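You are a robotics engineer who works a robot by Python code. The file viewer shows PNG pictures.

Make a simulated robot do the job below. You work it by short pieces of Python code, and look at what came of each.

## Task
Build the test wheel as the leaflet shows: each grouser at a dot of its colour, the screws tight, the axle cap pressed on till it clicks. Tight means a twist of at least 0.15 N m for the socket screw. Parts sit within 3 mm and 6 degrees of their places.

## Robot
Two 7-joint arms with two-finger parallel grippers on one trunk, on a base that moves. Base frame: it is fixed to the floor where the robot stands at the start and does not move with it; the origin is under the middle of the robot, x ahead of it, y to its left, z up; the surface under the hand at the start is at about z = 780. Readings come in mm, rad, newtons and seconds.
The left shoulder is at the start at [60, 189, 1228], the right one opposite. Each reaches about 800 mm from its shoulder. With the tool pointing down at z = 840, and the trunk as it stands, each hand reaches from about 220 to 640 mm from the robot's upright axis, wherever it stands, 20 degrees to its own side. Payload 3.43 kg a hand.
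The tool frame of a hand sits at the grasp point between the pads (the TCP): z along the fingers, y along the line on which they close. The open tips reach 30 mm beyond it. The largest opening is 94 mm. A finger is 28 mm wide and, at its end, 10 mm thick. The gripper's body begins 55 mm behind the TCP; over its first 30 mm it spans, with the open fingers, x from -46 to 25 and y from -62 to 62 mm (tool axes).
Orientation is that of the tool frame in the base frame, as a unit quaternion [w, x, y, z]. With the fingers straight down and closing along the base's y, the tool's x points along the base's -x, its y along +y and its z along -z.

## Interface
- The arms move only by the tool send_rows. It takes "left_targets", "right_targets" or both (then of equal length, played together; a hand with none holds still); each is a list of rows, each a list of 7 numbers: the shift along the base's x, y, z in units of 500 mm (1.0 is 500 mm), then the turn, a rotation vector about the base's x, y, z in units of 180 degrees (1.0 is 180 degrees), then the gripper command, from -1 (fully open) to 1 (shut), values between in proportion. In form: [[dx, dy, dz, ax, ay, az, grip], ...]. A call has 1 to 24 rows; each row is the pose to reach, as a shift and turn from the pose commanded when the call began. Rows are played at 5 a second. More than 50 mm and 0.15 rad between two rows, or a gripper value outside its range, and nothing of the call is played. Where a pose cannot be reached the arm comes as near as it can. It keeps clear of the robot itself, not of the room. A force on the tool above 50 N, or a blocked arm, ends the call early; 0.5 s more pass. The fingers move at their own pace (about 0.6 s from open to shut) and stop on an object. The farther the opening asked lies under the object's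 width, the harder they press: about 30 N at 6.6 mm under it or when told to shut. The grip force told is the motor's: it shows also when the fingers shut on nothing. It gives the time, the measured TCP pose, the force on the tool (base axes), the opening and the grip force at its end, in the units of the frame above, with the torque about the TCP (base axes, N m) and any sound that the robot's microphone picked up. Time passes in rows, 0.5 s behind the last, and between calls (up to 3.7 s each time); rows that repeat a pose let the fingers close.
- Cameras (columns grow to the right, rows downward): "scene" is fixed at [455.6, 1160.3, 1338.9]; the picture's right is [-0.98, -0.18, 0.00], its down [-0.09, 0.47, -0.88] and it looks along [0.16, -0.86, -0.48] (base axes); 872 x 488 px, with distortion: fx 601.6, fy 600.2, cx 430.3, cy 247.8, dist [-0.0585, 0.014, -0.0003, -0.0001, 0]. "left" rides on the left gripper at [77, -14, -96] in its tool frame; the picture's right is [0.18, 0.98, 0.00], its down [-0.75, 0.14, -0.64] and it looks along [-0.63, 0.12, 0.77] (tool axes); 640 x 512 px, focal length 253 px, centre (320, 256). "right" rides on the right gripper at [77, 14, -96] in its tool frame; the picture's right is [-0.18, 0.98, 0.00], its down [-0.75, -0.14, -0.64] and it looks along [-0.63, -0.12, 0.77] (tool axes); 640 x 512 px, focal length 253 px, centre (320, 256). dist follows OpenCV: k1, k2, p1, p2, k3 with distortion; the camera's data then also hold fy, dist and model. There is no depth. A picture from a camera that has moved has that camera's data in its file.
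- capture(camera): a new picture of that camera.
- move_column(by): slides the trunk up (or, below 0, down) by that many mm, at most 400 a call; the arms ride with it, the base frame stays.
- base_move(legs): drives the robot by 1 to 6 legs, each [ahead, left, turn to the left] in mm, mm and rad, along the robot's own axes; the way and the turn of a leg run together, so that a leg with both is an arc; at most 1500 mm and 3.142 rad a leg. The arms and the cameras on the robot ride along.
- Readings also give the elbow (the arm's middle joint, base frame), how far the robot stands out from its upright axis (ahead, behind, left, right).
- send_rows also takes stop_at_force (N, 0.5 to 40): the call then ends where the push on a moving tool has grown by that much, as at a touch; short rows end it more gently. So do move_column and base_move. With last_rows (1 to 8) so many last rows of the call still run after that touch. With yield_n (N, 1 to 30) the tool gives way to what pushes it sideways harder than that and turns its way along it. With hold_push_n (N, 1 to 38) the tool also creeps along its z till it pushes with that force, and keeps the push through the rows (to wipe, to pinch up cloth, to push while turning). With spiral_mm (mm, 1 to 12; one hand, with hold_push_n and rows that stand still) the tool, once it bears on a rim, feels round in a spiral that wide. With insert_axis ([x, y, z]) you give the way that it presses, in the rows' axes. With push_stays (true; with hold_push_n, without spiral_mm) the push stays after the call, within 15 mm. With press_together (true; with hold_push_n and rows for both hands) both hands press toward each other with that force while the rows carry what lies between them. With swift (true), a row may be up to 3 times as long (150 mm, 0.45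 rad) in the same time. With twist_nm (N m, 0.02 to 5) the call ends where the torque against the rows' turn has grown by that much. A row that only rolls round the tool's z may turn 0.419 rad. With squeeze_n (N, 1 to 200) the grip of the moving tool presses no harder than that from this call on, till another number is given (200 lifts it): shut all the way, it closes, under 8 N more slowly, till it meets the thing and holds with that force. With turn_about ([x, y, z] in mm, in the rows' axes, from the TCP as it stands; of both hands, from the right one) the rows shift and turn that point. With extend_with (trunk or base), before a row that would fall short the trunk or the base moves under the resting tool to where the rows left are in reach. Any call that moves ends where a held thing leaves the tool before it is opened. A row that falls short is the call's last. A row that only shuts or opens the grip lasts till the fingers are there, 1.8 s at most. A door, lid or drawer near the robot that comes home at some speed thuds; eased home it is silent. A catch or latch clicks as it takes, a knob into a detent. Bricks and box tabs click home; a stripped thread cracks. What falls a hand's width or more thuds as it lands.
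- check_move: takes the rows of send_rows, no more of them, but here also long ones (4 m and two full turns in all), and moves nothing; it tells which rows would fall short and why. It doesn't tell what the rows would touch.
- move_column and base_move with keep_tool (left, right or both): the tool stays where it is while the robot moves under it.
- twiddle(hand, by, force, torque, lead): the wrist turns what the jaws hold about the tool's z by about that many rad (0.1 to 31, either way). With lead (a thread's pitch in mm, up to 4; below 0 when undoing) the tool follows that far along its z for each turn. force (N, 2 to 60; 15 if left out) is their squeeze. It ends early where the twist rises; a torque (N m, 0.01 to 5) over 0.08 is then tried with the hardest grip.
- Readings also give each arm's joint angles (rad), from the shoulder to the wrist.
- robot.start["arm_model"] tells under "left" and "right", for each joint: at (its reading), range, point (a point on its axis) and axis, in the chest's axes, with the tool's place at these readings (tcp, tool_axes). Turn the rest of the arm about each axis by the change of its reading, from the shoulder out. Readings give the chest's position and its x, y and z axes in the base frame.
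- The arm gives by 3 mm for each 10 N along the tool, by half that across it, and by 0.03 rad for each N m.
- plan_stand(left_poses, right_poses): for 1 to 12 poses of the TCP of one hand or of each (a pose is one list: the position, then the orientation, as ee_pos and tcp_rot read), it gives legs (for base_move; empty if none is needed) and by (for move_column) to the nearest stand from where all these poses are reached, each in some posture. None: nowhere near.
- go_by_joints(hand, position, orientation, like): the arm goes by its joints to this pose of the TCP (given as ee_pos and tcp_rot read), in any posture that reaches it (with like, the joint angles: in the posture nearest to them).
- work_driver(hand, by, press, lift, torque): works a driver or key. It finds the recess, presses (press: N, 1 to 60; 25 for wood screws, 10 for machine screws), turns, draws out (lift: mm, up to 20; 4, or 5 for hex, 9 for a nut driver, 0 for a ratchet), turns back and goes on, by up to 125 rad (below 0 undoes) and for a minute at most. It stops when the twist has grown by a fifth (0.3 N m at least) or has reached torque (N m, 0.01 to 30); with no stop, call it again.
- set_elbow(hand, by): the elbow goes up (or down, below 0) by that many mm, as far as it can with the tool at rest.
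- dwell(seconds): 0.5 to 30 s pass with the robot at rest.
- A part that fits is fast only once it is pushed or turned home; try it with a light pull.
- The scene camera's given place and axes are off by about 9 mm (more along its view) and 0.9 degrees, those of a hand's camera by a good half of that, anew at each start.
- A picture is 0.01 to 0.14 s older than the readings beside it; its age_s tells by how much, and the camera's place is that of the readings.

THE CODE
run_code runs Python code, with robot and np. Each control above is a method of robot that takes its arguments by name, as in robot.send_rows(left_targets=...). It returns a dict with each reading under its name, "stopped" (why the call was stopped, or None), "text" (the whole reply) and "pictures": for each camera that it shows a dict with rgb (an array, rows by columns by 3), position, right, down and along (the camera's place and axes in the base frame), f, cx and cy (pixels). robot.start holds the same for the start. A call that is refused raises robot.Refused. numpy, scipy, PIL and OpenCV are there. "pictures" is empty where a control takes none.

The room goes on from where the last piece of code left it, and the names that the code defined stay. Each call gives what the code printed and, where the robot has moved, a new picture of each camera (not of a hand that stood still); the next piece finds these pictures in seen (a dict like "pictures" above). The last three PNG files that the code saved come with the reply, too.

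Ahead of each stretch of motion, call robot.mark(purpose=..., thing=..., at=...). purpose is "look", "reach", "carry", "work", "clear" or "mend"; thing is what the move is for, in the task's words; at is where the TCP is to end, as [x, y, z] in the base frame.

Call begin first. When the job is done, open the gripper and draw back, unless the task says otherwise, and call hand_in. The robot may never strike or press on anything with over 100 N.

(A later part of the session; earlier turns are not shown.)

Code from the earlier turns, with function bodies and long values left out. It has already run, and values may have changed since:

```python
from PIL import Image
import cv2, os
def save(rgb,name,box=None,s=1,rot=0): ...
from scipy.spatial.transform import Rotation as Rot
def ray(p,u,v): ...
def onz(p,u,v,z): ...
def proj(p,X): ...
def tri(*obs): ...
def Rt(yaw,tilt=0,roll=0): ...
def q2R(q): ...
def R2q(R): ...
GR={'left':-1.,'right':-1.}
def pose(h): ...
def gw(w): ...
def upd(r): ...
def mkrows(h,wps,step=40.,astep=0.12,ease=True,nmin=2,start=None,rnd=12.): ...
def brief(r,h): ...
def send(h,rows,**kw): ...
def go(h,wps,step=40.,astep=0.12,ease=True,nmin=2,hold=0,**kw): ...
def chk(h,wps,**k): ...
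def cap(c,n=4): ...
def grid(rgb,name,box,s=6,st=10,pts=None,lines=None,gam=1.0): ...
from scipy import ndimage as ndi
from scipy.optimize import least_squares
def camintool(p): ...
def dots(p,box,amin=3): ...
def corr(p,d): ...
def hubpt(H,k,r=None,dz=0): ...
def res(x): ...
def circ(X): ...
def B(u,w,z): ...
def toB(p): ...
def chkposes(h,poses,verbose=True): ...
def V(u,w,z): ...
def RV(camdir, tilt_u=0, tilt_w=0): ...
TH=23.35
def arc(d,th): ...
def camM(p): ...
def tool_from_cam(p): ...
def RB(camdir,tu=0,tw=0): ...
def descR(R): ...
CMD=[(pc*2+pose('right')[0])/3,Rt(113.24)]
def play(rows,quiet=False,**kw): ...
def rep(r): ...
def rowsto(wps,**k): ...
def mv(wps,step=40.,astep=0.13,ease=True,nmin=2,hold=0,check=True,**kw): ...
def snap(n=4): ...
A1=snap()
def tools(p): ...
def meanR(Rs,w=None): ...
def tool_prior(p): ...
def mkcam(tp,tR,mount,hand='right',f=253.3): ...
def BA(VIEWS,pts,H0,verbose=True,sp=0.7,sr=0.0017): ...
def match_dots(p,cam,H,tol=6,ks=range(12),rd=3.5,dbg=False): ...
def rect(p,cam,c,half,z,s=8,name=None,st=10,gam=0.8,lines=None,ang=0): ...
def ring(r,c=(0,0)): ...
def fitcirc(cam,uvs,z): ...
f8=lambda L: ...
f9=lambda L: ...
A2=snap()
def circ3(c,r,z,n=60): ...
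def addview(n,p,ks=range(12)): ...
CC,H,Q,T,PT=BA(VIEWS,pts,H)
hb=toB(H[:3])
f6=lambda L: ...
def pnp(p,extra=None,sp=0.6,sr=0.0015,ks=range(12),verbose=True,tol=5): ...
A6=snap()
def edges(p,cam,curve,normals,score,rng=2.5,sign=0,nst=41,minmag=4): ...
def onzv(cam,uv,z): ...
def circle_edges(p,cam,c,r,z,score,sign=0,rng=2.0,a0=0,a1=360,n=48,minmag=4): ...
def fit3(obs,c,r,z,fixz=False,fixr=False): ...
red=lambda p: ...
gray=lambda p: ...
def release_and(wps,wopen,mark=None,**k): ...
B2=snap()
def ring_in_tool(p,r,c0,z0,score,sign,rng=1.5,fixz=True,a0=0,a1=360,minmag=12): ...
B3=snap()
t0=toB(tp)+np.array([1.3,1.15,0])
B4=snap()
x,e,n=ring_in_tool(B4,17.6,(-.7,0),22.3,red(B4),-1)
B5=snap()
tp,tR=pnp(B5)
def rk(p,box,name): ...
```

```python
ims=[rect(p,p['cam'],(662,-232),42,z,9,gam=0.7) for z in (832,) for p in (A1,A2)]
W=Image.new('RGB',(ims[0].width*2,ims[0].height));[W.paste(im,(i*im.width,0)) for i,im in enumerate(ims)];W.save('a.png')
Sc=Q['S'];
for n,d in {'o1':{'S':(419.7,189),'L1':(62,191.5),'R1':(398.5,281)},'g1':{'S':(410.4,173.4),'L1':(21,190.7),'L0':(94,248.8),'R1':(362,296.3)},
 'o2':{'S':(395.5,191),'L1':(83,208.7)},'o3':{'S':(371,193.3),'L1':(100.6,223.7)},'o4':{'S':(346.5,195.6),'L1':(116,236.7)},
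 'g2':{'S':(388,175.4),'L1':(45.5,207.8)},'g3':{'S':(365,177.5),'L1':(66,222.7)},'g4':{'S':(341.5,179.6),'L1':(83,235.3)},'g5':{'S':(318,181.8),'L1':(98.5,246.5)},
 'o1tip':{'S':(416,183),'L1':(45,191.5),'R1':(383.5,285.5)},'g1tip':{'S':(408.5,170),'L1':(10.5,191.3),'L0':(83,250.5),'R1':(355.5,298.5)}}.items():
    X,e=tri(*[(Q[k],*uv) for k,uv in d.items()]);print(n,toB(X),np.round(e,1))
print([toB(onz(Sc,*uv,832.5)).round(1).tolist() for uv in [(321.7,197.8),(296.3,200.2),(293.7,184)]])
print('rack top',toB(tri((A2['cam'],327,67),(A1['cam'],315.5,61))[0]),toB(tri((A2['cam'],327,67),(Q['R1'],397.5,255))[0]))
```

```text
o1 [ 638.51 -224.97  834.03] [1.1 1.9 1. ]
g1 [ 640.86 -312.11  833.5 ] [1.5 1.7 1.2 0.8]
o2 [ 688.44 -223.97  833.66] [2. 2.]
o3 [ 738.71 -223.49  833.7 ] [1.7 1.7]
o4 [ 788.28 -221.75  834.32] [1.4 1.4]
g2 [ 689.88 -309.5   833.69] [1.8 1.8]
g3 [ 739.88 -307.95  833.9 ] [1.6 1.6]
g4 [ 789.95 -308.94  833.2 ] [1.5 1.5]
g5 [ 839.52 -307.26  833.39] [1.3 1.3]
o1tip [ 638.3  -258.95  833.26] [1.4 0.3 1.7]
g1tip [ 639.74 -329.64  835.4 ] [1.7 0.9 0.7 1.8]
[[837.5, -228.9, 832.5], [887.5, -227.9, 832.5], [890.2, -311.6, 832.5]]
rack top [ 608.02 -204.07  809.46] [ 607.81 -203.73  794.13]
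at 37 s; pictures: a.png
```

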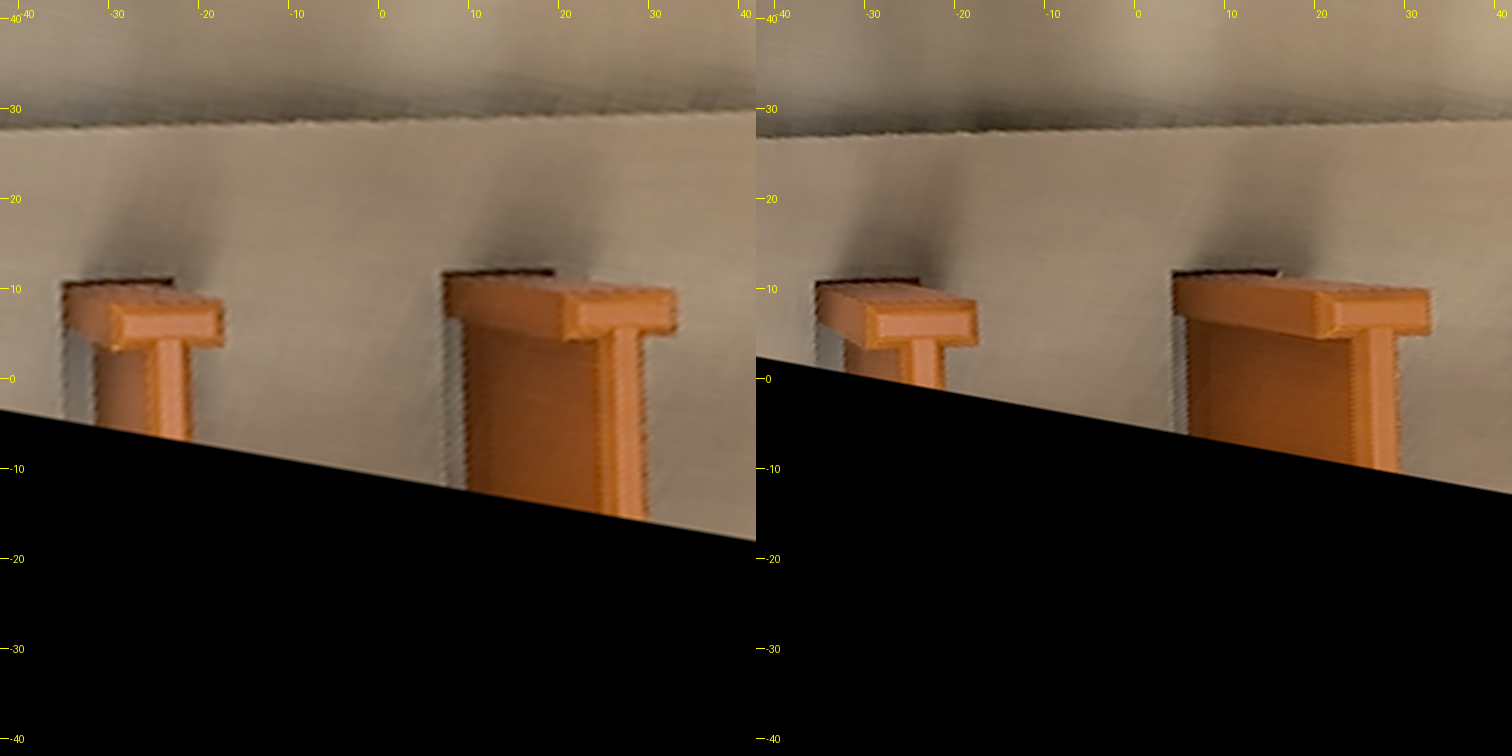

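```python
CMD[0]=tp-np.array([0,0,4.6])+B(-0.2,-0.6,0)
robot.mark(purpose="clear",thing="bearing",at=B(hb[0],hb[1],918).tolist())
p0=toB(CMD[0])
up=[0,0,4.5/500,0,0,0]
GR['right']=gw(52)
rows=[up+[1.0],up+[1.0],up+[gw(52)]]+rowsto([(B(p0[0],p0[1],p0[2]+12),),(B(p0[0],p0[1],918),)],step=22)[1:]
r=play(rows)
B6=snap();tp,tR=pnp(B6)
print('bearing',fit3([(B6['cam'],circle_edges(B6,B6['cam'],hb,17.6,hb[2]+9,red(B6),-1,minmag=15))],hb,17.6,hb[2]+9,fixr=True)[0]-np.r_[hb,0])
RA=1.3
def rackpt(col,i,d):
    "point d mm from the back of the head along the blade, bench coords"
    h=np.array([638.4,-223.2]) if col=='o' else np.array([640.3,-309.0])
    e=np.array([np.cos(np.radians(RA)),np.sin(np.radians(RA))]);return h+50*i*e+d*np.array([e[1],-e[0]])
g=rackpt('o',0,27.5);print(g)
robot.mark(purpose="reach",thing="orange grouser",at=B(*g,847.5).tolist())
r=mv([(B(580,-190,915),RB(271),gw(34)),(B(*g,895),RB(270+RA),gw(30)),(B(*g,876),RB(270+RA),gw(30))],step=36)
G1=snap();tp,tR=pnp(G1)
grid(G1['rgb'],'a.png',(100,20,440,310),5,gam=0.75)
```

```text
t 39.6 cmd [475.31 -74.55 918.  ] [270.   0.   0.] | read [476.87 -74.4  916.9 ] [270.22  -0.03  -0.16] | cam [476.87 -74.4  916.9 ] [270.22  -0.03  -0.16]
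   F [-0.   -0.76  0.  ] T [ 0.02  0.01 -0.02] w 51.5 gf 0.1 q [0.553, 0.457, 0.744, 1.85, -0.016, 0.094, -0.541] chest z 1220.9 stopped None
pnp [0, 2, 3, 4, 6, 7, 8, 9, 10, 11] [475.98 -74.25 917.27] [270.19  -0.03  -0.19] shift [-0.37 -0.42  0.02] res px 0.09
Traceback (most recent call last):
  File "code38", line 10, in <module>
    print('bearing',fit3([(B6['cam'],circle_edges(B6,B6['cam'],hb,17.6,hb[2]+9,red(B6),-1,minmag=15))],hb,17.6,hb[2]+9,fixr=True)[0]-np.r_[hb,0])
                    ~~~~^^^^^^^^^^^^^^^^^^^^^^^^^^^^^^^^^^^^^^^^^^^^^^^^^^^^^^^^^^^^^^^^^^^^^^^^^^^^^^^^^^^^^^^^^^^^^^^^^^^^^^^^^
  File "code31", line 24, in fit3
    s=least_squares(f,[*B(*c,0)[:2],z,r],loss='soft_l1',f_scale=0.15);x=s.x
                        ~^^^^^^
TypeError: B() takes 3 positional arguments but 4 were given
at 40 s; pictures: scene, right
```

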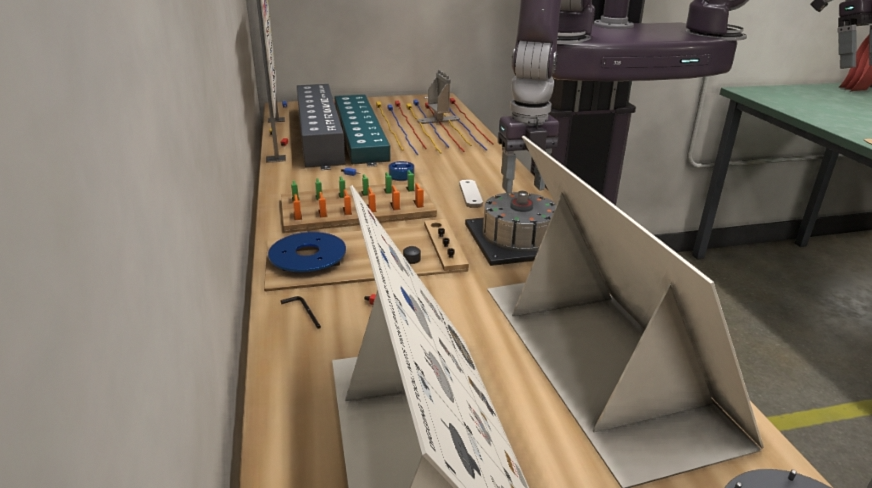

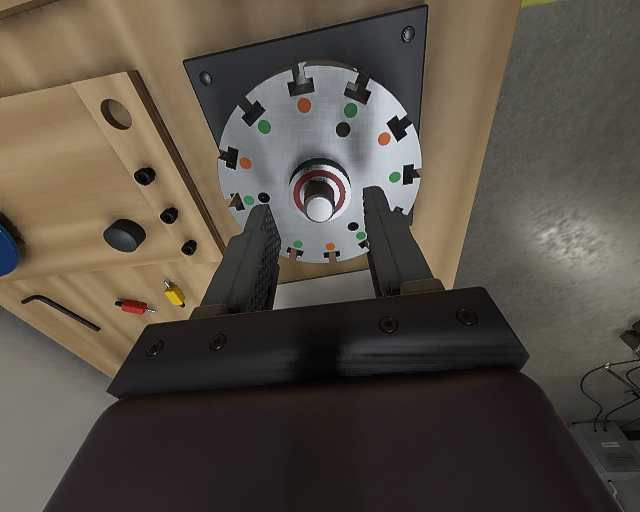

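```python
for dz in (8,9,10):
    print('bearing',dz,fit3([(B6['cam'],circle_edges(B6,B6['cam'],hb[:2],17.6,hb[2]+9,red(B6),-1,minmag=15))],hb[:2],17.6,hb[2]+dz,fixz=True)[0]-np.r_[hb,0])
CMD[1]=RB(270.15)
RA=1.3
def rackpt(col,i,d):
    "point d mm from the back of the head along the blade, bench coords"
    h=np.array([638.4,-223.2]) if col=='o' else np.array([640.3,-309.0])
    e=np.array([np.cos(np.radians(RA)),np.sin(np.radians(RA))]);return h+50*i*e+d*np.array([e[1],-e[0]])
g=rackpt('o',0,27.5);print(g)
robot.mark(purpose="reach",thing="orange grouser",at=B(*g,847.5).tolist())
r=mv([(B(580,-190,915),RB(271),gw(34)),(B(*g,895),RB(270+RA),gw(30)),(B(*g,876),RB(270+RA),gw(30))],step=36)
G1=snap();tp,tR=pnp(G1)
grid(G1['rgb'],'a.png',(100,20,440,310),5,gam=0.75)
```

```text
bearing 8 [ 0.25  0.79  8.   17.66]
bearing 9 [ 0.16  0.29  9.   17.55]
bearing 10 [ 0.07 -0.2  10.   17.44]
[ 639.02 -250.69]
t 42.4 cmd [ 639.02 -250.69  876.  ] [271.3   0.    0. ] | read [ 638.65 -250.44  873.2 ] [271.3   -0.09  -0.06] | cam [ 638.65 -250.44  873.2 ] [271.3   -0.09  -0.06]
   F [-0.46  0.96  1.1 ] T [ 0.03 -0.01  0.  ] w 30.8 gf 0.1 q [1.347, 0.663, 0.679, 1.693, -0.014, 0.106, -1.356] chest z 1217.5 stopped None
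pnp [8, 9] [ 639.04 -249.44  874.52] [271.28  -0.14  -0.1 ] shift [0.14 0.47 1.11] res px 0.10
at 42 s; pictures: scene, right, a.png
```

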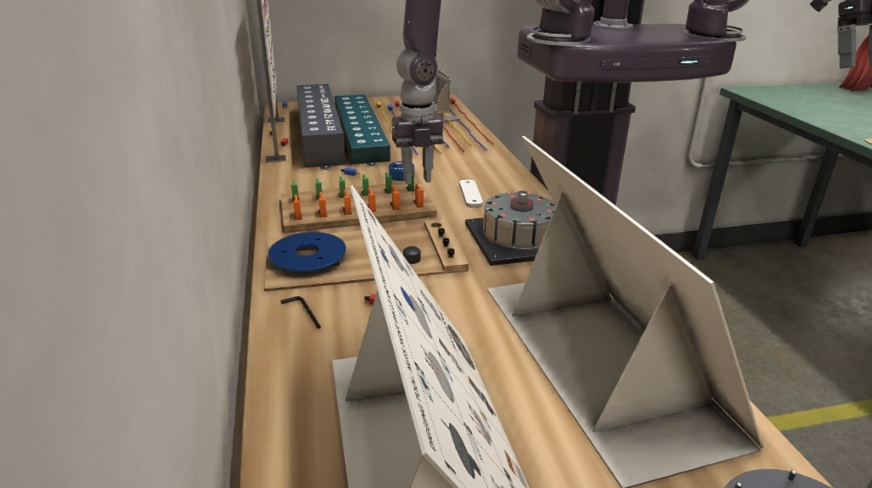

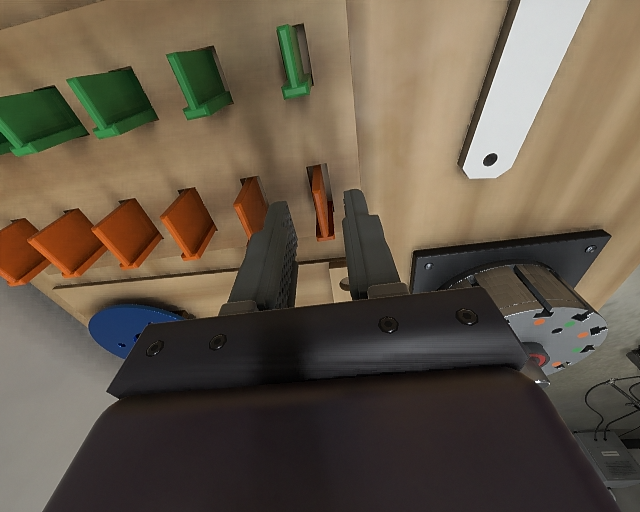

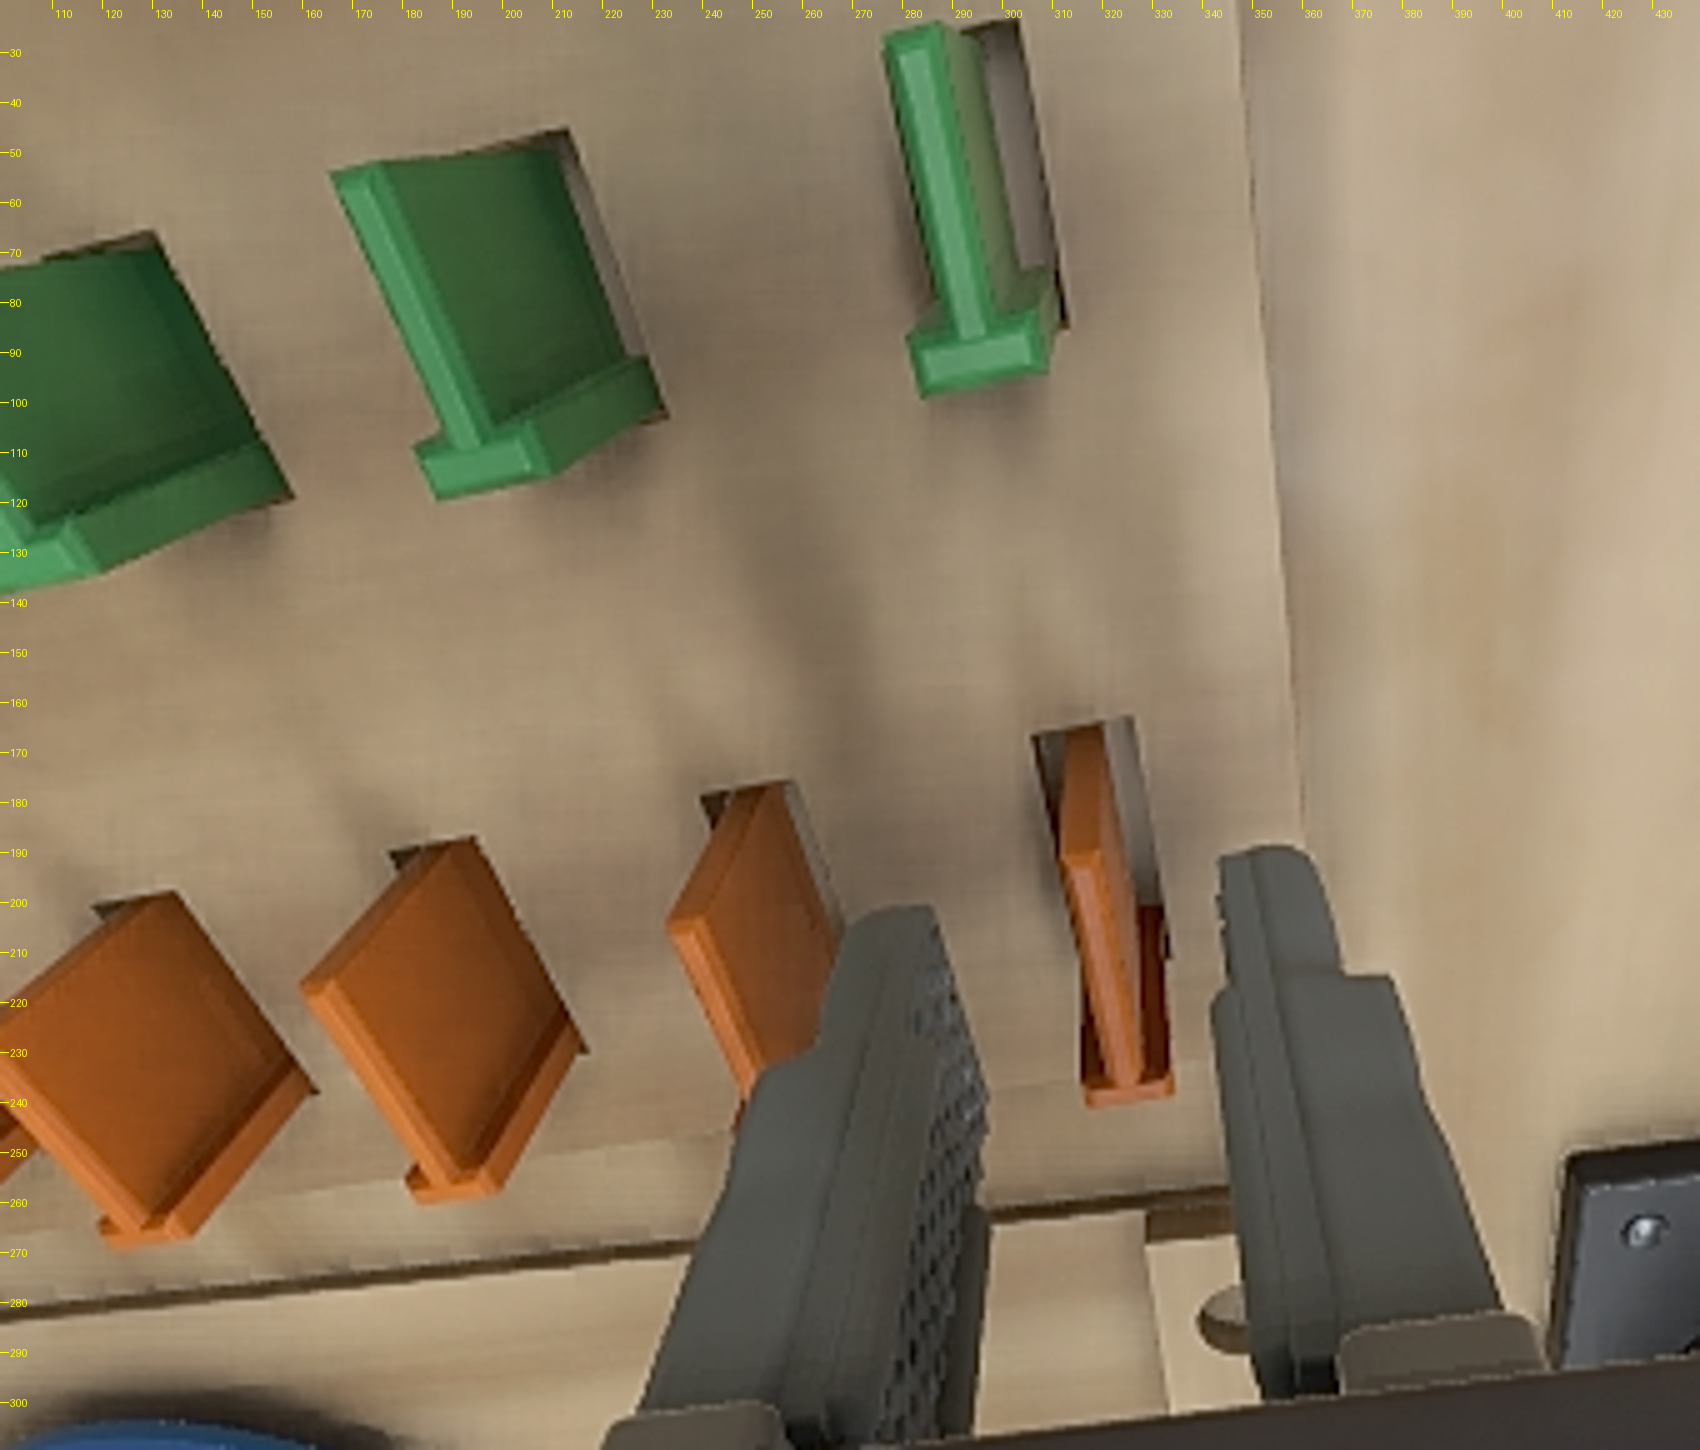

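```python
DIM=dict(hw=6.3,ht=5.2,bt=2.4,ch=1.0,Hh=50.,Lo=40.,Lg=28.)
def cbox(x0,x1,hy,z0,z1,ch,chx0=True):
    V=[]
    for z,i in ((z0,ch),(z0+ch,0),(z1-ch,0),(z1,ch)):
        for x in (x0+(i if chx0 else 0),x1-i):
            for s in (-1,1): V.append((x,s*(hy-i),z))
    return np.array(V)
def gmodel(col,D=None):
    "x from head back along the blade, z up, top at 0"
    D=D or DIM
    return [cbox(0,D['ht'],D['hw'],-D['Hh'],0,D['ch']),cbox(D['ht']-1.5,D['L'+col],D['bt'],-D['Hh'],0,D['ch'],False)]
def finger_hulls(w):
    ct=mkcam(np.zeros(3),np.eye(3),CC[1]);out=[]
    for s in (-1,1):
        for y0,y1,z0,z1,hx in ((0,11,8,30.3,14.3),(-1.5,18,-58,11,14.8),(0,26,-62,-38,17)):
            V=np.array([(x,s*(w/2+y),z) for x in(-hx,hx) for y in(y0,y1) for z in(z0,z1)]);out.append(cv2.convexHull(proj(ct,V).astype(np.float32)))
    out.append(np.array([[148,322],[490,283],[540,370],[640,511],[0,511],[100,390]],np.float32)[:,None])
    return out
def colok(c,col):
    r,g,b=c;s=r+g+b+1e-6
    if col=='o': return (r-g)/s>0.13 and (r-b)/s>0.3
    if col=='g': return (g-r)/s>0.06 and (g-b)/s>0.05
    if col=='b': return (b-r)/s>0.15
def sil_obs(p,cam,pieces,col,zmin=None,rng=3.0,occ=None,sp=2.0):
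    "pieces: world vertex arrays. returns list (piece,i,j,t,normal,uv)"
    img=p['rgb'].astype(float);UV=[proj(cam,V) for V in pieces];HI=[cv2.convexHull(u.astype(np.float32),returnPoints=False)[:,0] for u in UV]
    HU=[u[h].astype(np.float32)[:,None] for u,h in zip(UV,HI)];occ=finger_hulls(p['w']) if occ is None else occ;out=[];ts=np.arange(-rng-1.5,rng+1.51,0.25)
    for a,(V,u,h) in enumerate(zip(pieces,UV,HI)):
        cen=u[h].mean(0)
        for i,j in zip(h,np.roll(h,-1)):
            L=np.linalg.norm(u[j]-u[i])
            if L<3: continue
            n=np.array([u[j,1]-u[i,1],u[i,0]-u[j,0]])/L;n*=np.sign(n@(u[i]-cen))
            for t in np.linspace(1.2/L,1-1.2/L,max(1,int(L/sp))):
                X=V[i]*(1-t)+V[j]*t
                if zmin is not None and X[2]<zmin: continue
                q=proj(cam,X)[0]
                if not(6<q[0]<634 and 6<q[1]<500): continue
                if any(cv2.pointPolygonTest(HU[b],tuple(map(float,q+n)),True)>-1.2 for b in range(len(pieces)) if b!=a): continue
                if any(cv2.pointPolygonTest(o,tuple(map(float,q)),True)>-2.0 for o in occ): continue
                S_=q+ts[:,None]*n;pr=np.stack([ndi.map_coordinates(img[...,c],[S_[:,1],S_[:,0]],order=1) for c in range(3)],1)
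                ok=np.array([colok(c,col) for c in pr]);tr=[k for k in range(6,len(ts)-6) if ok[k-1] and not ok[k] and not ok[k:k+6].any()]
                if not tr: continue
                k=min(tr,key=lambda k:abs(ts[k]));ci,co=pr[k-6],pr[min(k+5,len(ts)-1)]
                if not ok[k-6] or np.linalg.norm(ci-co)<25: continue
                s_=(pr[k-6:k+6]-ci)@(co-ci)/((co-ci)@(co-ci));m=np.argmax(s_>0.5)
                if m==0: continue
                te=ts[k-6+m-1]+0.25*(0.5-s_[m-1])/(s_[m]-s_[m-1]);out.append((a,i,j,t,n,q+te*n))
    return out
def sil_res(cam,pieces,obs):
    if not obs: return np.zeros(0)
    X=np.array([pieces[a][i]*(1-t)+pieces[a][j]*t for a,i,j,t,n,uv in obs])
    return ((proj(cam,X)-np.array([o[5] for o in obs]))*np.array([o[4] for o in obs])).sum(1)
def gworld(col,x,D=None):
    "x=(u,w,ztop,dir deg in bench[,roll,pitch])"
    R=Rot.from_euler('z',TH+x[3],degrees=True).as_matrix()
    if len(x)>4: R=R@Rot.from_euler('xy',x[4:6],degrees=True).as_matrix()
    return [V@R.T+B(*x[:3]) for V in gmodel(col,D)]
items=[('o',0),('o',1),('o',2),('o',3),('g',0),('g',1),('g',2)];views=[G1,A1,A2]
keys=['hw','ht','bt','Lo','Lg']
xs=np.r_[[DIM[k] for k in keys],833.3,np.array([[*rackpt(c,i,0),270+RA] for c,i in items]).ravel(),np.zeros(3)]
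def unpack(x):
    D=dict(DIM);D.update(zip(keys,x[:5]));G=x[6:-3].reshape(-1,3);c1=dict(G1['cam']);c1['position']=c1['position']+x[-3:]
    return D,[gworld(c,[g[0],g[1],x[5],g[2]],D) for (c,i),g in zip(items,G)],[c1,A1['cam'],A2['cam']]
for it,rg in enumerate((6,3,2)):
    D_,W_,cs=unpack(xs);OB=[[sil_obs(p,cm,w,c,zmin=798,rng=rg) for w,(c,i) in zip(W_,items)] for p,cm in zip(views,cs)]
    def f(x):
        D_,W_,cs=unpack(x);return np.concatenate([sil_res(cm,w,o) for cm,ob in zip(cs,OB) for w,o in zip(W_,ob)]+[x[-3:]/0.5*.3,0.01*(x[6:-3]-xs[6:-3])])
    s=least_squares(f,xs,loss='soft_l1',f_scale=0.3);xs=s.x;print(len(s.fun),np.median(np.abs(s.fun)),xs[:6],xs[-3:])
print(xs[6:-3].reshape(-1,3))
D_,W_,cs=unpack(xs)
def hull_lines(cam,pieces):
    out=[]
    for V in pieces:
        h=cv2.convexHull(proj(cam,V).astype(np.float32))[:,0];out.append(np.r_[h,h[:1]])
    return out
grid(G1['rgb'],'a.png',(100,20,360,280),6,gam=0.75,lines=[l for w in W_ for l in hull_lines(cs[0],w)])
```

```text
731 0.12312855463665322 [  6.28   5.05   2.55  37.9   25.93 832.93] [ 0.54 -1.18  0.6 ]
726 0.11694774768694344 [  6.31   5.04   2.62  37.88  25.89 832.97] [ 0.48 -1.17  0.6 ]
726 0.11729577284712053 [  6.31   5.05   2.63  37.88  25.89 832.96] [ 0.48 -1.18  0.62]
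[[ 638.34 -223.65  271.64]
 [ 688.63 -222.37  271.28]
 [ 739.26 -221.14  271.24]
 [ 789.99 -219.91  271.09]
 [ 640.36 -310.49  272.02]
 [ 690.73 -309.31  271.19]
 [ 741.39 -308.06  271.11]]
at 42 s; pictures: a.png
```

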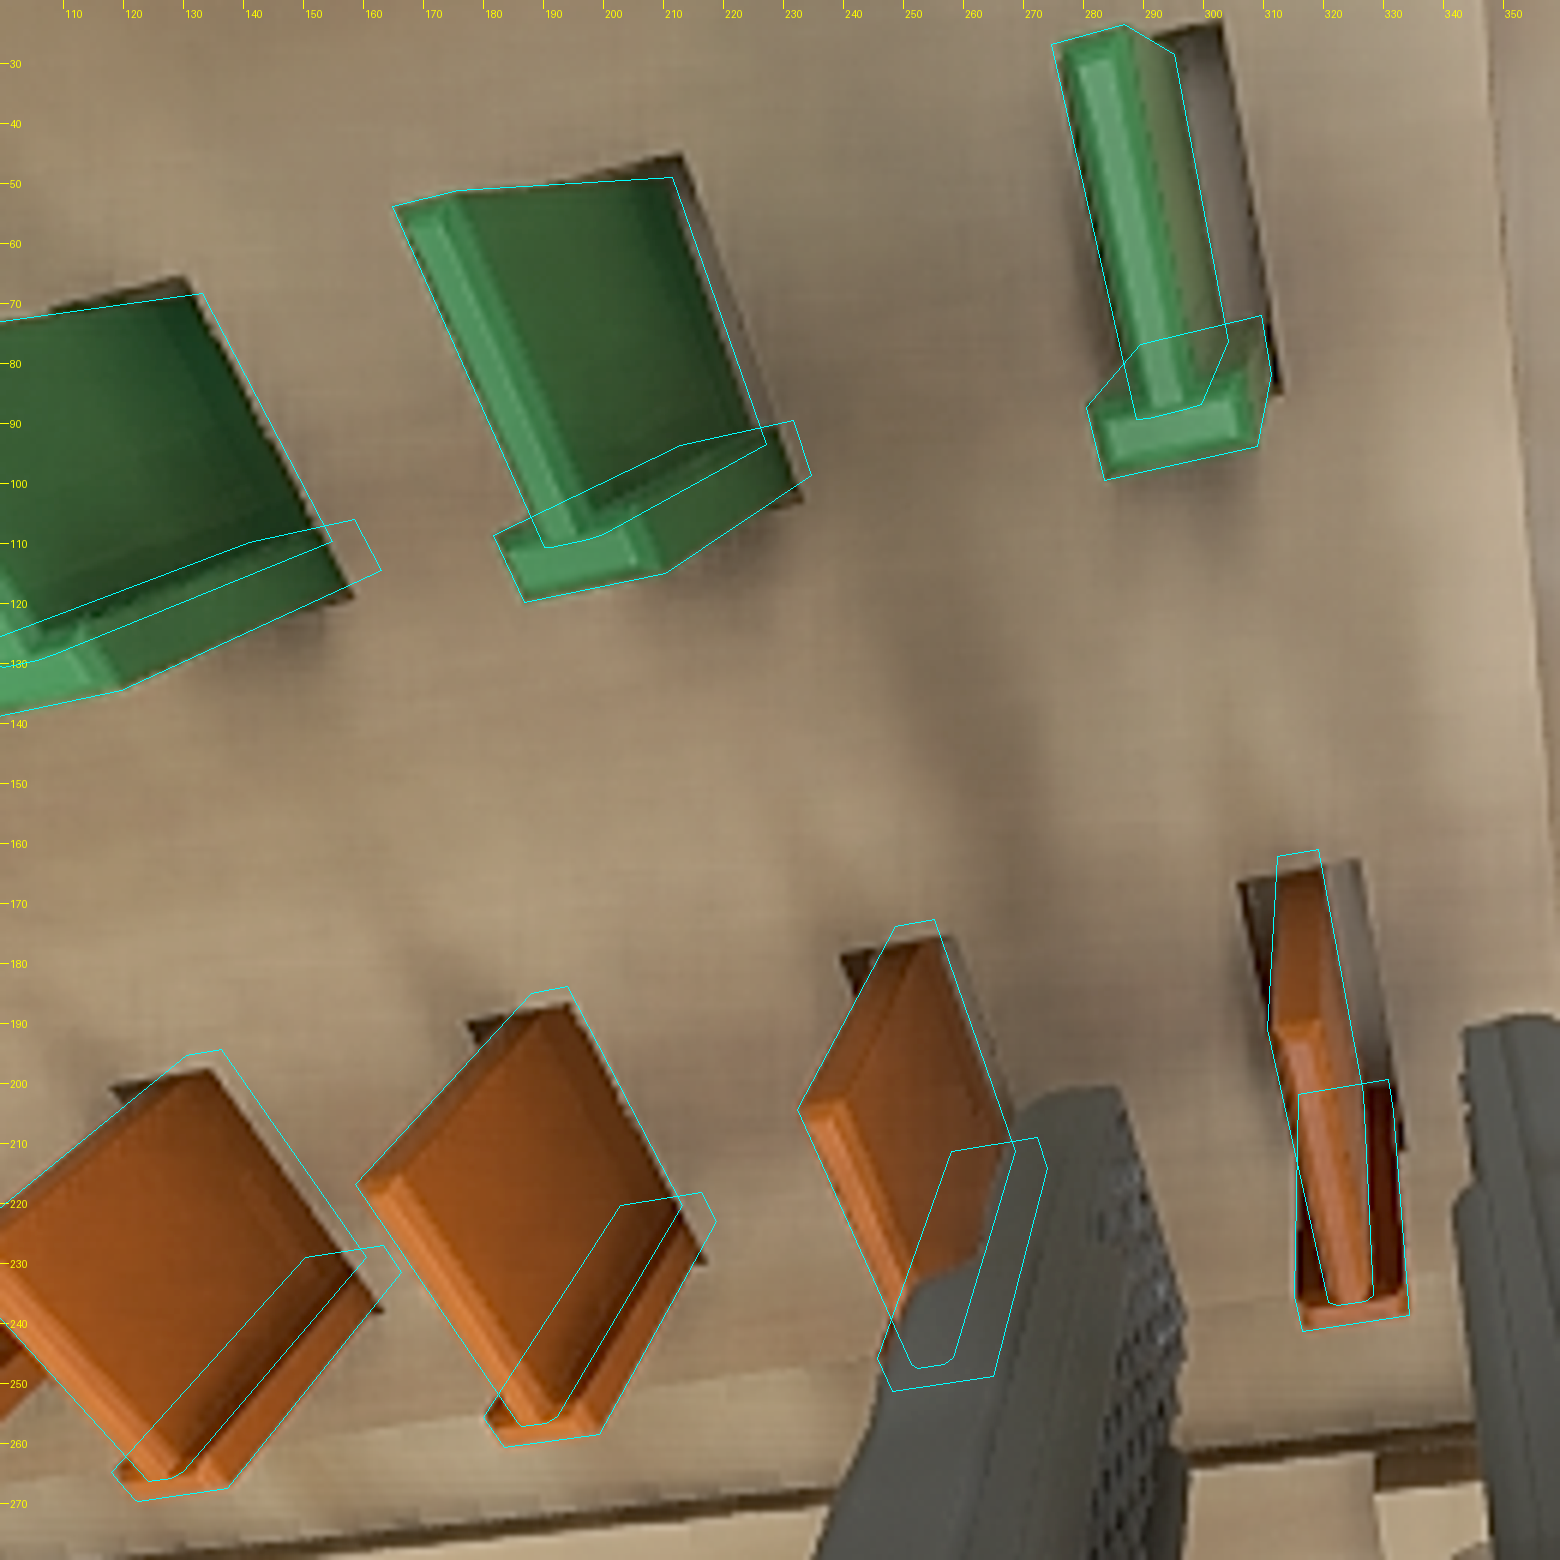

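```python
DIM.update(hw=6.25,ht=5.0,bt=2.6,Lo=37.5,Lg=25.6);ZG=834.3
def fit_rack(p,col,x0,show=None):
    x=np.array(x0,float)
    for rg in (6,3,2):
        ob=sil_obs(p,p['cam'],gworld(col,[x[0],x[1],ZG,x[2]]),col,zmin=798,rng=rg)
        s=least_squares(lambda y:np.r_[sil_res(p['cam'],gworld(col,[y[0],y[1],ZG,y[2]]),ob),0.02*(y-x)],x,loss='soft_l1',f_scale=0.3);x=s.x
    if show: grid(p['rgb'],show,(260,130,390,280),6,gam=0.75,lines=hull_lines(p['cam'],gworld(col,[x[0],x[1],ZG,x[2]])))
    return x,len(ob),round(float(np.median(np.abs(s.fun))),2)
for c,i in items: print(c,i,fit_rack(G1,c,[*rackpt(c,i,0),270+RA]))
gx,n,e=fit_rack(G1,'o',[*rackpt('o',0,0),270+RA])
DG=27.5;ZP=ZG-16+30
def gpt(gx,d=DG): return gx[:2]+d*np.array([np.cos(np.radians(gx[2])),np.sin(np.radians(gx[2]))])
CMD[0]=tp.copy();g=gpt(gx);print(g)
rows=rowsto([(B(*g,864),RB(gx[2]),gw(24)),(B(*g,ZP),RB(gx[2]),gw(20))],step=14);rows+=[rows[-1][:6]+[gw(16)],rows[-1][:6]+[1.0]]
r=play(rows)
G2=snap();tp,tR=pnp(G2)
for c,i in items[1:]: print(c,i,fit_rack(G2,c,[*rackpt(c,i,0),270+RA]))
grid(G2['rgb'],'a.png',(260,130,390,310),7,gam=0.7,lines=hull_lines(G2['cam'],gworld('o',[gx[0],gx[1],ZG,gx[2]])))
```

```text
o 0 (array([ 638.18, -223.77,  271.82]), 49, 0.16)
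o 1 (array([ 687.76, -222.57,  271.25]), 23, 0.05)
o 2 (array([ 737.82, -221.32,  270.98]), 61, 0.08)
o 3 (array([ 787.84, -220.01,  270.86]), 51, 0.06)
g 0 (array([ 640.19, -309.44,  272.02]), 59, 0.15)
g 1 (array([ 689.86, -308.28,  271.2 ]), 74, 0.13)
g 2 (array([ 739.84, -307.04,  271.08]), 89, 0.11)
[ 639.06 -251.26]
t 44.3 cmd [ 639.06 -251.26  848.3 ] [271.82   0.     0.  ] | read [ 640.69 -250.23  848.  ] [271.72  -0.28  -0.19] | cam [ 640.69 -250.23  848.  ] [271.72  -0.28  -0.19]
   F [-0.93 -0.14  2.  ] T [-0.03  0.05 -0.02] w 3.9 gf 30.2 q [1.354, 0.747, 0.689, 1.63, -0.016, 0.08, -1.37] chest z 1217.5 stopped None
pnp [] [ 639.67 -250.39  849.06] [271.74  -0.26  -0.26] shift [0. 0. 0.] res px 0.00
o 1 (array([ 687.97, -221.35,  271.33]), 46, 0.12)
o 2 (array([ 738.36, -219.87,  271.35]), 62, 0.07)
o 3 (array([ 788.41, -218.54,  272.01]), 61, 0.11)
g 0 (array([ 640.34, -308.34,  271.09]), 68, 0.1)
g 1 (array([ 690.16, -307.16,  271.12]), 87, 0.13)
g 2 (array([ 740.7 , -305.93,  270.88]), 105, 0.18)
at 44 s; pictures: scene, right, a.png
```

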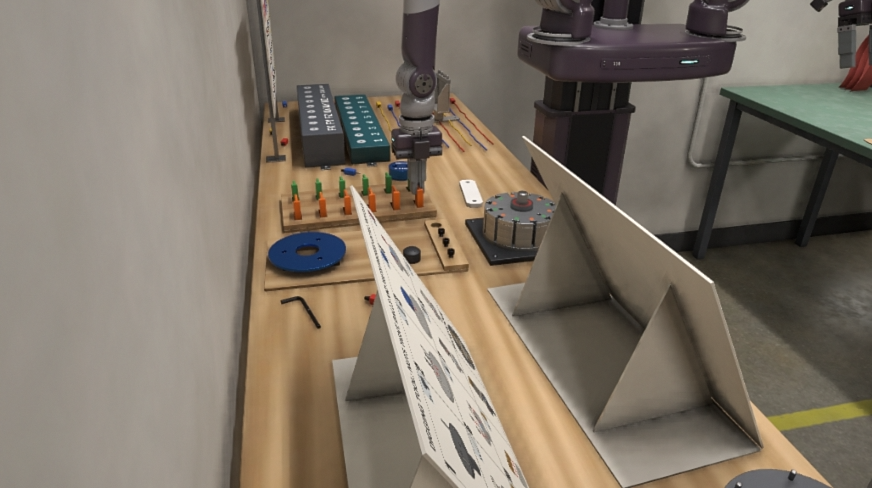

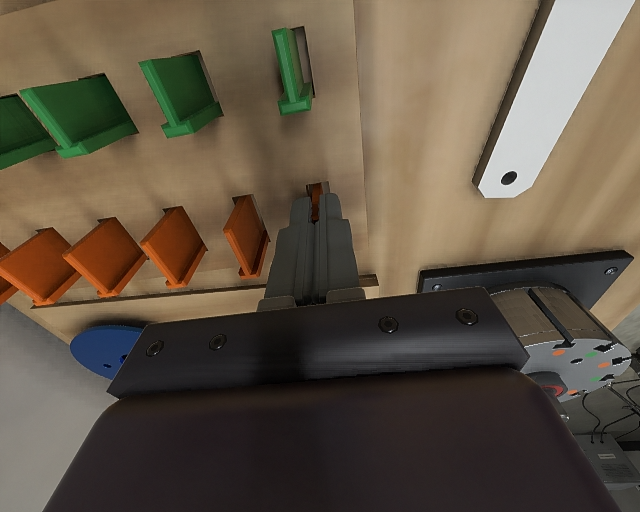

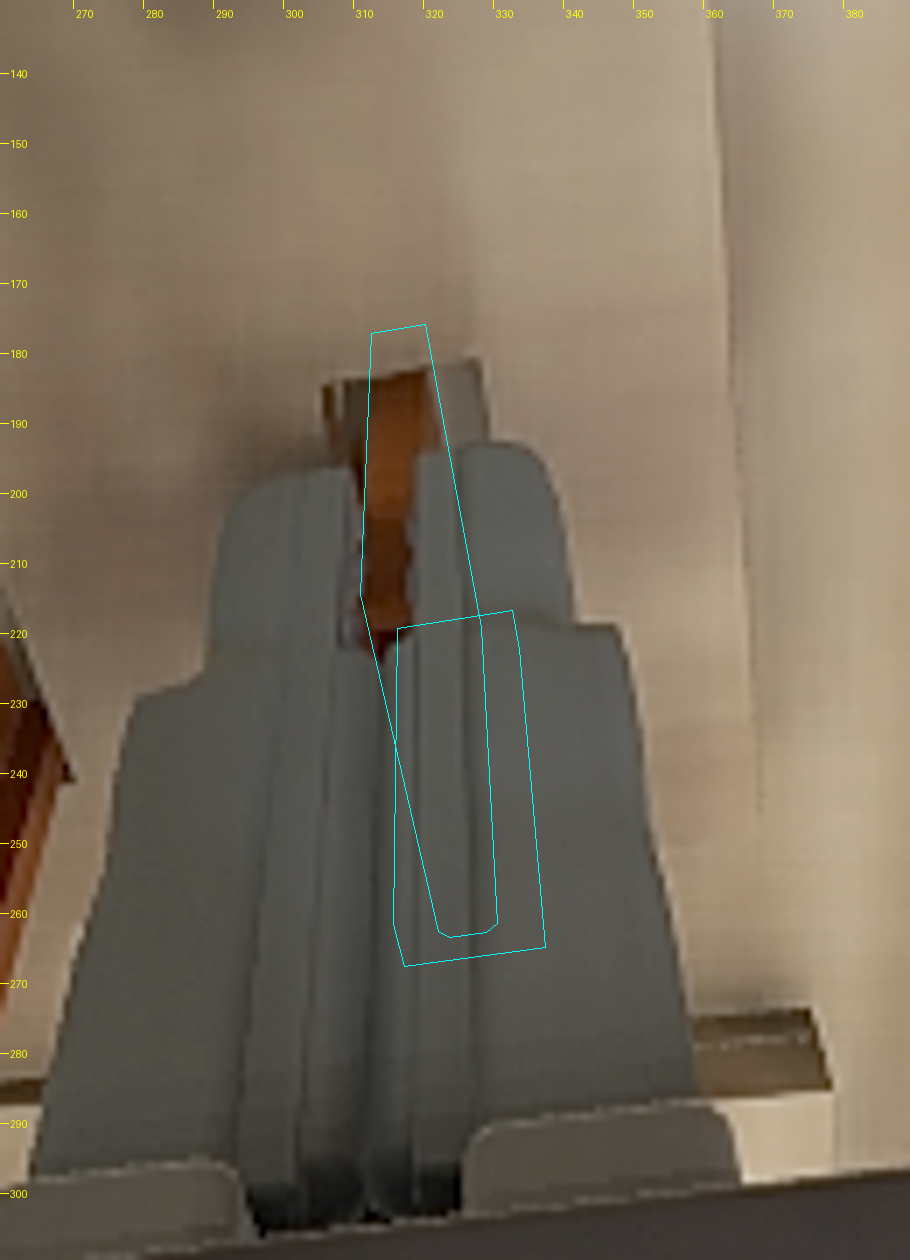

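```python
def slot_meas(p,k):
    a=np.radians(H[4]+30*k);er=np.array([np.cos(a),np.sin(a),0]);et=np.array([-np.sin(a),np.cos(a),0]);c=H[:3];g=gray(p);out=[]
    for pts_,nrm,sg in (([(57.7,t) for t in(-5,-3,3,5)],er,-1),([(64.2,t) for t in(-5.5,-4.5,4.5,5.5)],er,1),([(r_,7) for r_ in(59.5,61,62.5)],et,1),([(r_,-7) for r_ in(59.5,61,62.5)],et,-1),([(r_,3) for r_ in(66,67,68)],et,1),([(r_,-3) for r_ in(66,67,68)],et,-1)):
        C=np.array([c+r_*er+t*et for r_,t in pts_]);e=edges(p,p['cam'],C,np.tile(nrm,(len(C),1)),g,1.5,sg)
        out.append(np.median((onzv(p['cam'],e[:,:2],H[2])-c)@nrm) if len(e) else np.nan)
    return np.array(out)
M_=np.array([slot_meas(p,k) for p in (B5,A6,B6) for k in (7,8,9,10,11)]);print(np.nanmedian(M_,0),np.nanstd(M_,0))
RACK={('o',0):gx}
for c,i in items[1:]: RACK[c,i]=fit_rack(G1,c,[*rackpt(c,i,0),270+RA])[0]
for c,n in (('o',4),('g',3)):
    for i in range(n,6): RACK[c,i]=RACK[c,i-1]+np.array([49.98,1.22,0]);RACK[c,i][2]=271.3
TAKEN=[('o',0)]
def pnp_rack(p,skip=(),verbose=True,maxd=170):
    tp0,tR0=tool_prior(p);e=np.zeros(6);tb=toB(tp0)
    ks=[k for k in RACK if k not in TAKEN and k not in skip and abs(RACK[k][0]-tb[0])<maxd]
    W_=[gworld(k[0],[*RACK[k][:2],ZG,RACK[k][2]]) for k in ks]
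    cm=lambda e:mkcam(tp0+e[:3],Rot.from_rotvec(e[3:]).as_matrix()@tR0,CC[1]);n=0
    for rg in ((5,2) if ks else ()):
        OB=[sil_obs(p,cm(e),w,k[0],zmin=798,rng=rg) for w,k in zip(W_,ks)];n=sum(map(len,OB))
        s=least_squares(lambda e:np.concatenate([sil_res(cm(e),w,o)/0.8 for w,o in zip(W_,OB)]+[e[:3]/0.7,e[3:]/0.0015]),e,loss='soft_l1',x_scale=[1,1,1,.003,.003,.003]);e=s.x
    tp,tR=tp0+e[:3],Rot.from_rotvec(e[3:]).as_matrix()@tR0;p['T']=(tp,tR);p['cam']=cm(e)
    if verbose: print('rackpnp',n,toB(tp),descR(tR),'shift',toB(e[:3]))
    return tp,tR
def inhand_from_pick(tp,tR,gx):
    "returns (x of head back at the top, z of top, pitch deg, side) in the tool frame; side=+1 if the blade points along tool +x"
    o=tR.T@(B(gx[0],gx[1],ZG)-tp);d=tR.T@B(np.cos(np.radians(gx[2])),np.sin(np.radians(gx[2])),0);dn_=tR.T@np.array([0,0,-1.])
    print('in hand: origin',o,'dir',d,'down',np.round(dn_,4))
    return np.array([o[0],o[2],np.degrees(np.arcsin(dn_[0])),np.sign(d[0]),0.0])
def ih_frame(ih):
    dn_=np.array([np.sin(np.radians(ih[2])),0,np.cos(np.radians(ih[2]))]);ez=-dn_;ex=ih[3]*np.array([dn_[2],0,-dn_[0]]);ey=np.cross(ez,ex)
    return np.array([ih[0],ih[4],ih[1]]),np.stack([ex,ey,ez],1)
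def ih_pieces(col,ih):
    o,R=ih_frame(ih);return [V@R.T+o for V in gmodel(col)]
tp,tR=pnp_rack(G2);IH=inhand_from_pick(tp,tR,gx)
```

```text
[57.53 64.26  6.95 -7.1   3.22 -3.37] [0.03 0.12 0.21 0.15 0.22 0.21]
rackpnp 461 [ 639.77 -251.52  848.95] [271.76  -0.55  -0.13] shift [ 0.09 -1.13 -0.11]
in hand: origin [-27.82   0.59  14.6 ] dir [ 1. -0.  0.] down [-0.   -0.01  1.  ]
at 44 s; pictures: none, as the robot has not moved
```

```python
RS=58.4
def slot_pose(k,ih,dz):
    "tool pose that puts the grouser upright in line with slot k, its bottom dz above the hub's top"
    a=np.radians(H[4]+30*k);ex=np.array([np.cos(a),np.sin(a),0]);G=np.stack([ex,np.cross([0,0,1.],ex),[0,0,1.]],1)
    o,R=ih_frame(ih);tR=G@R.T;top=H[:3]+RS*ex+np.array([0,0,dz+DIM['Hh']])
    return top-tR@o,tR
def slot_err(k,ih,tp,tR):
    a=np.radians(H[4]+30*k);ex=np.array([np.cos(a),np.sin(a),0]);G=np.stack([ex,np.cross([0,0,1.],ex),[0,0,1.]],1)
    o,R=ih_frame(ih);b=tp+tR@(o+R@np.array([0,0,-DIM['Hh']]));e=G.T@(b-H[:3])-np.array([RS,0,0])
    return e,np.degrees(Rot.from_matrix(G.T@tR@R).as_rotvec())
def turn(Ra,cd0,cd1,f):
    return Rot.from_euler('z',(cd1-cd0)*f,degrees=True).as_matrix()@Ra
def long_mv(wps,step=45.,astep=0.14,**kw):
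    rows=rowsto(wps,step=step,astep=astep)
    if len(rows)<=24:
        t=robot.check_move(right_targets=rows)['text'];assert t.startswith('every row'),t
        return play(rows,**kw)
    raise ValueError(len(rows))
def carry_to_slot(k,ih,cd0,cd1,zc=934,via=None,name='',lift=20,**kw):
    p0=toB(CMD[0]);R0_=CMD[1];pe,Re=slot_pose(k,ih,4.0);pb=toB(pe)
    robot.mark(purpose="carry",thing=name,at=(pe-[0,0,54]).tolist())
    z=lambda q,zz:B(q[0],q[1],zz)
    a=p0+(pb-p0)*0.22;m=via if via is not None else p0+(pb-p0)*0.6
    wps=[(CMD[0]-R0_[:,2]*lift,R0_),(z(a,p0[2]+lift+0.62*(zc-p0[2]-lift)),turn(R0_,cd0,cd1,0.2)),(z(m,zc),turn(Re,cd0,cd1,-0.42)),(z(pb+(np.r_[m[:2],0]-pb)*0.06,max(pb[2]+14,zc-14)),Re),(pe,Re)]
    return long_mv(wps,**kw)
CMD[0]=tp.copy();CMD[1]=RB(271.8,-0.2,-0.1)
r=carry_to_slot(7,IH,271.8,209.7,name='orange grouser',step=38)
G3=snap();tp,tR=pnp(G3);print(slot_err(7,IH,tp,tR))
ct=mkcam(np.zeros(3),np.eye(3),CC[1])
grid(G3['rgb'],'a.png',(230,130,410,290),7,gam=0.7,lines=hull_lines(ct,ih_pieces('o',IH)))
```

```text
t 46.9 cmd [ 400.85 -117.09  918.24] [209.74  -0.1   -0.06] | read [ 400.03 -117.91  917.1 ] [209.98  -0.1   -0.24] | cam [ 400.03 -117.91  917.1 ] [209.98  -0.1   -0.24]
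   F [ 0.54  0.75 -0.1 ] T [ 0.06 -0.02 -0.02] w 3.9 gf 30.1 q [0.36, 0.145, 1.093, 1.909, 0.761, 0.0, -0.073] chest z 1217.2 stopped None
pnp [3, 4, 5, 6] [ 399.8  -117.54  917.88] [209.99  -0.09  -0.28] shift [-0.46  0.09  0.17] res px 0.13
(array([ 1.25, -0.03,  3.59]), array([ 0.19, -0.1 ,  0.25]))
at 47 s; pictures: scene, right, a.png
```

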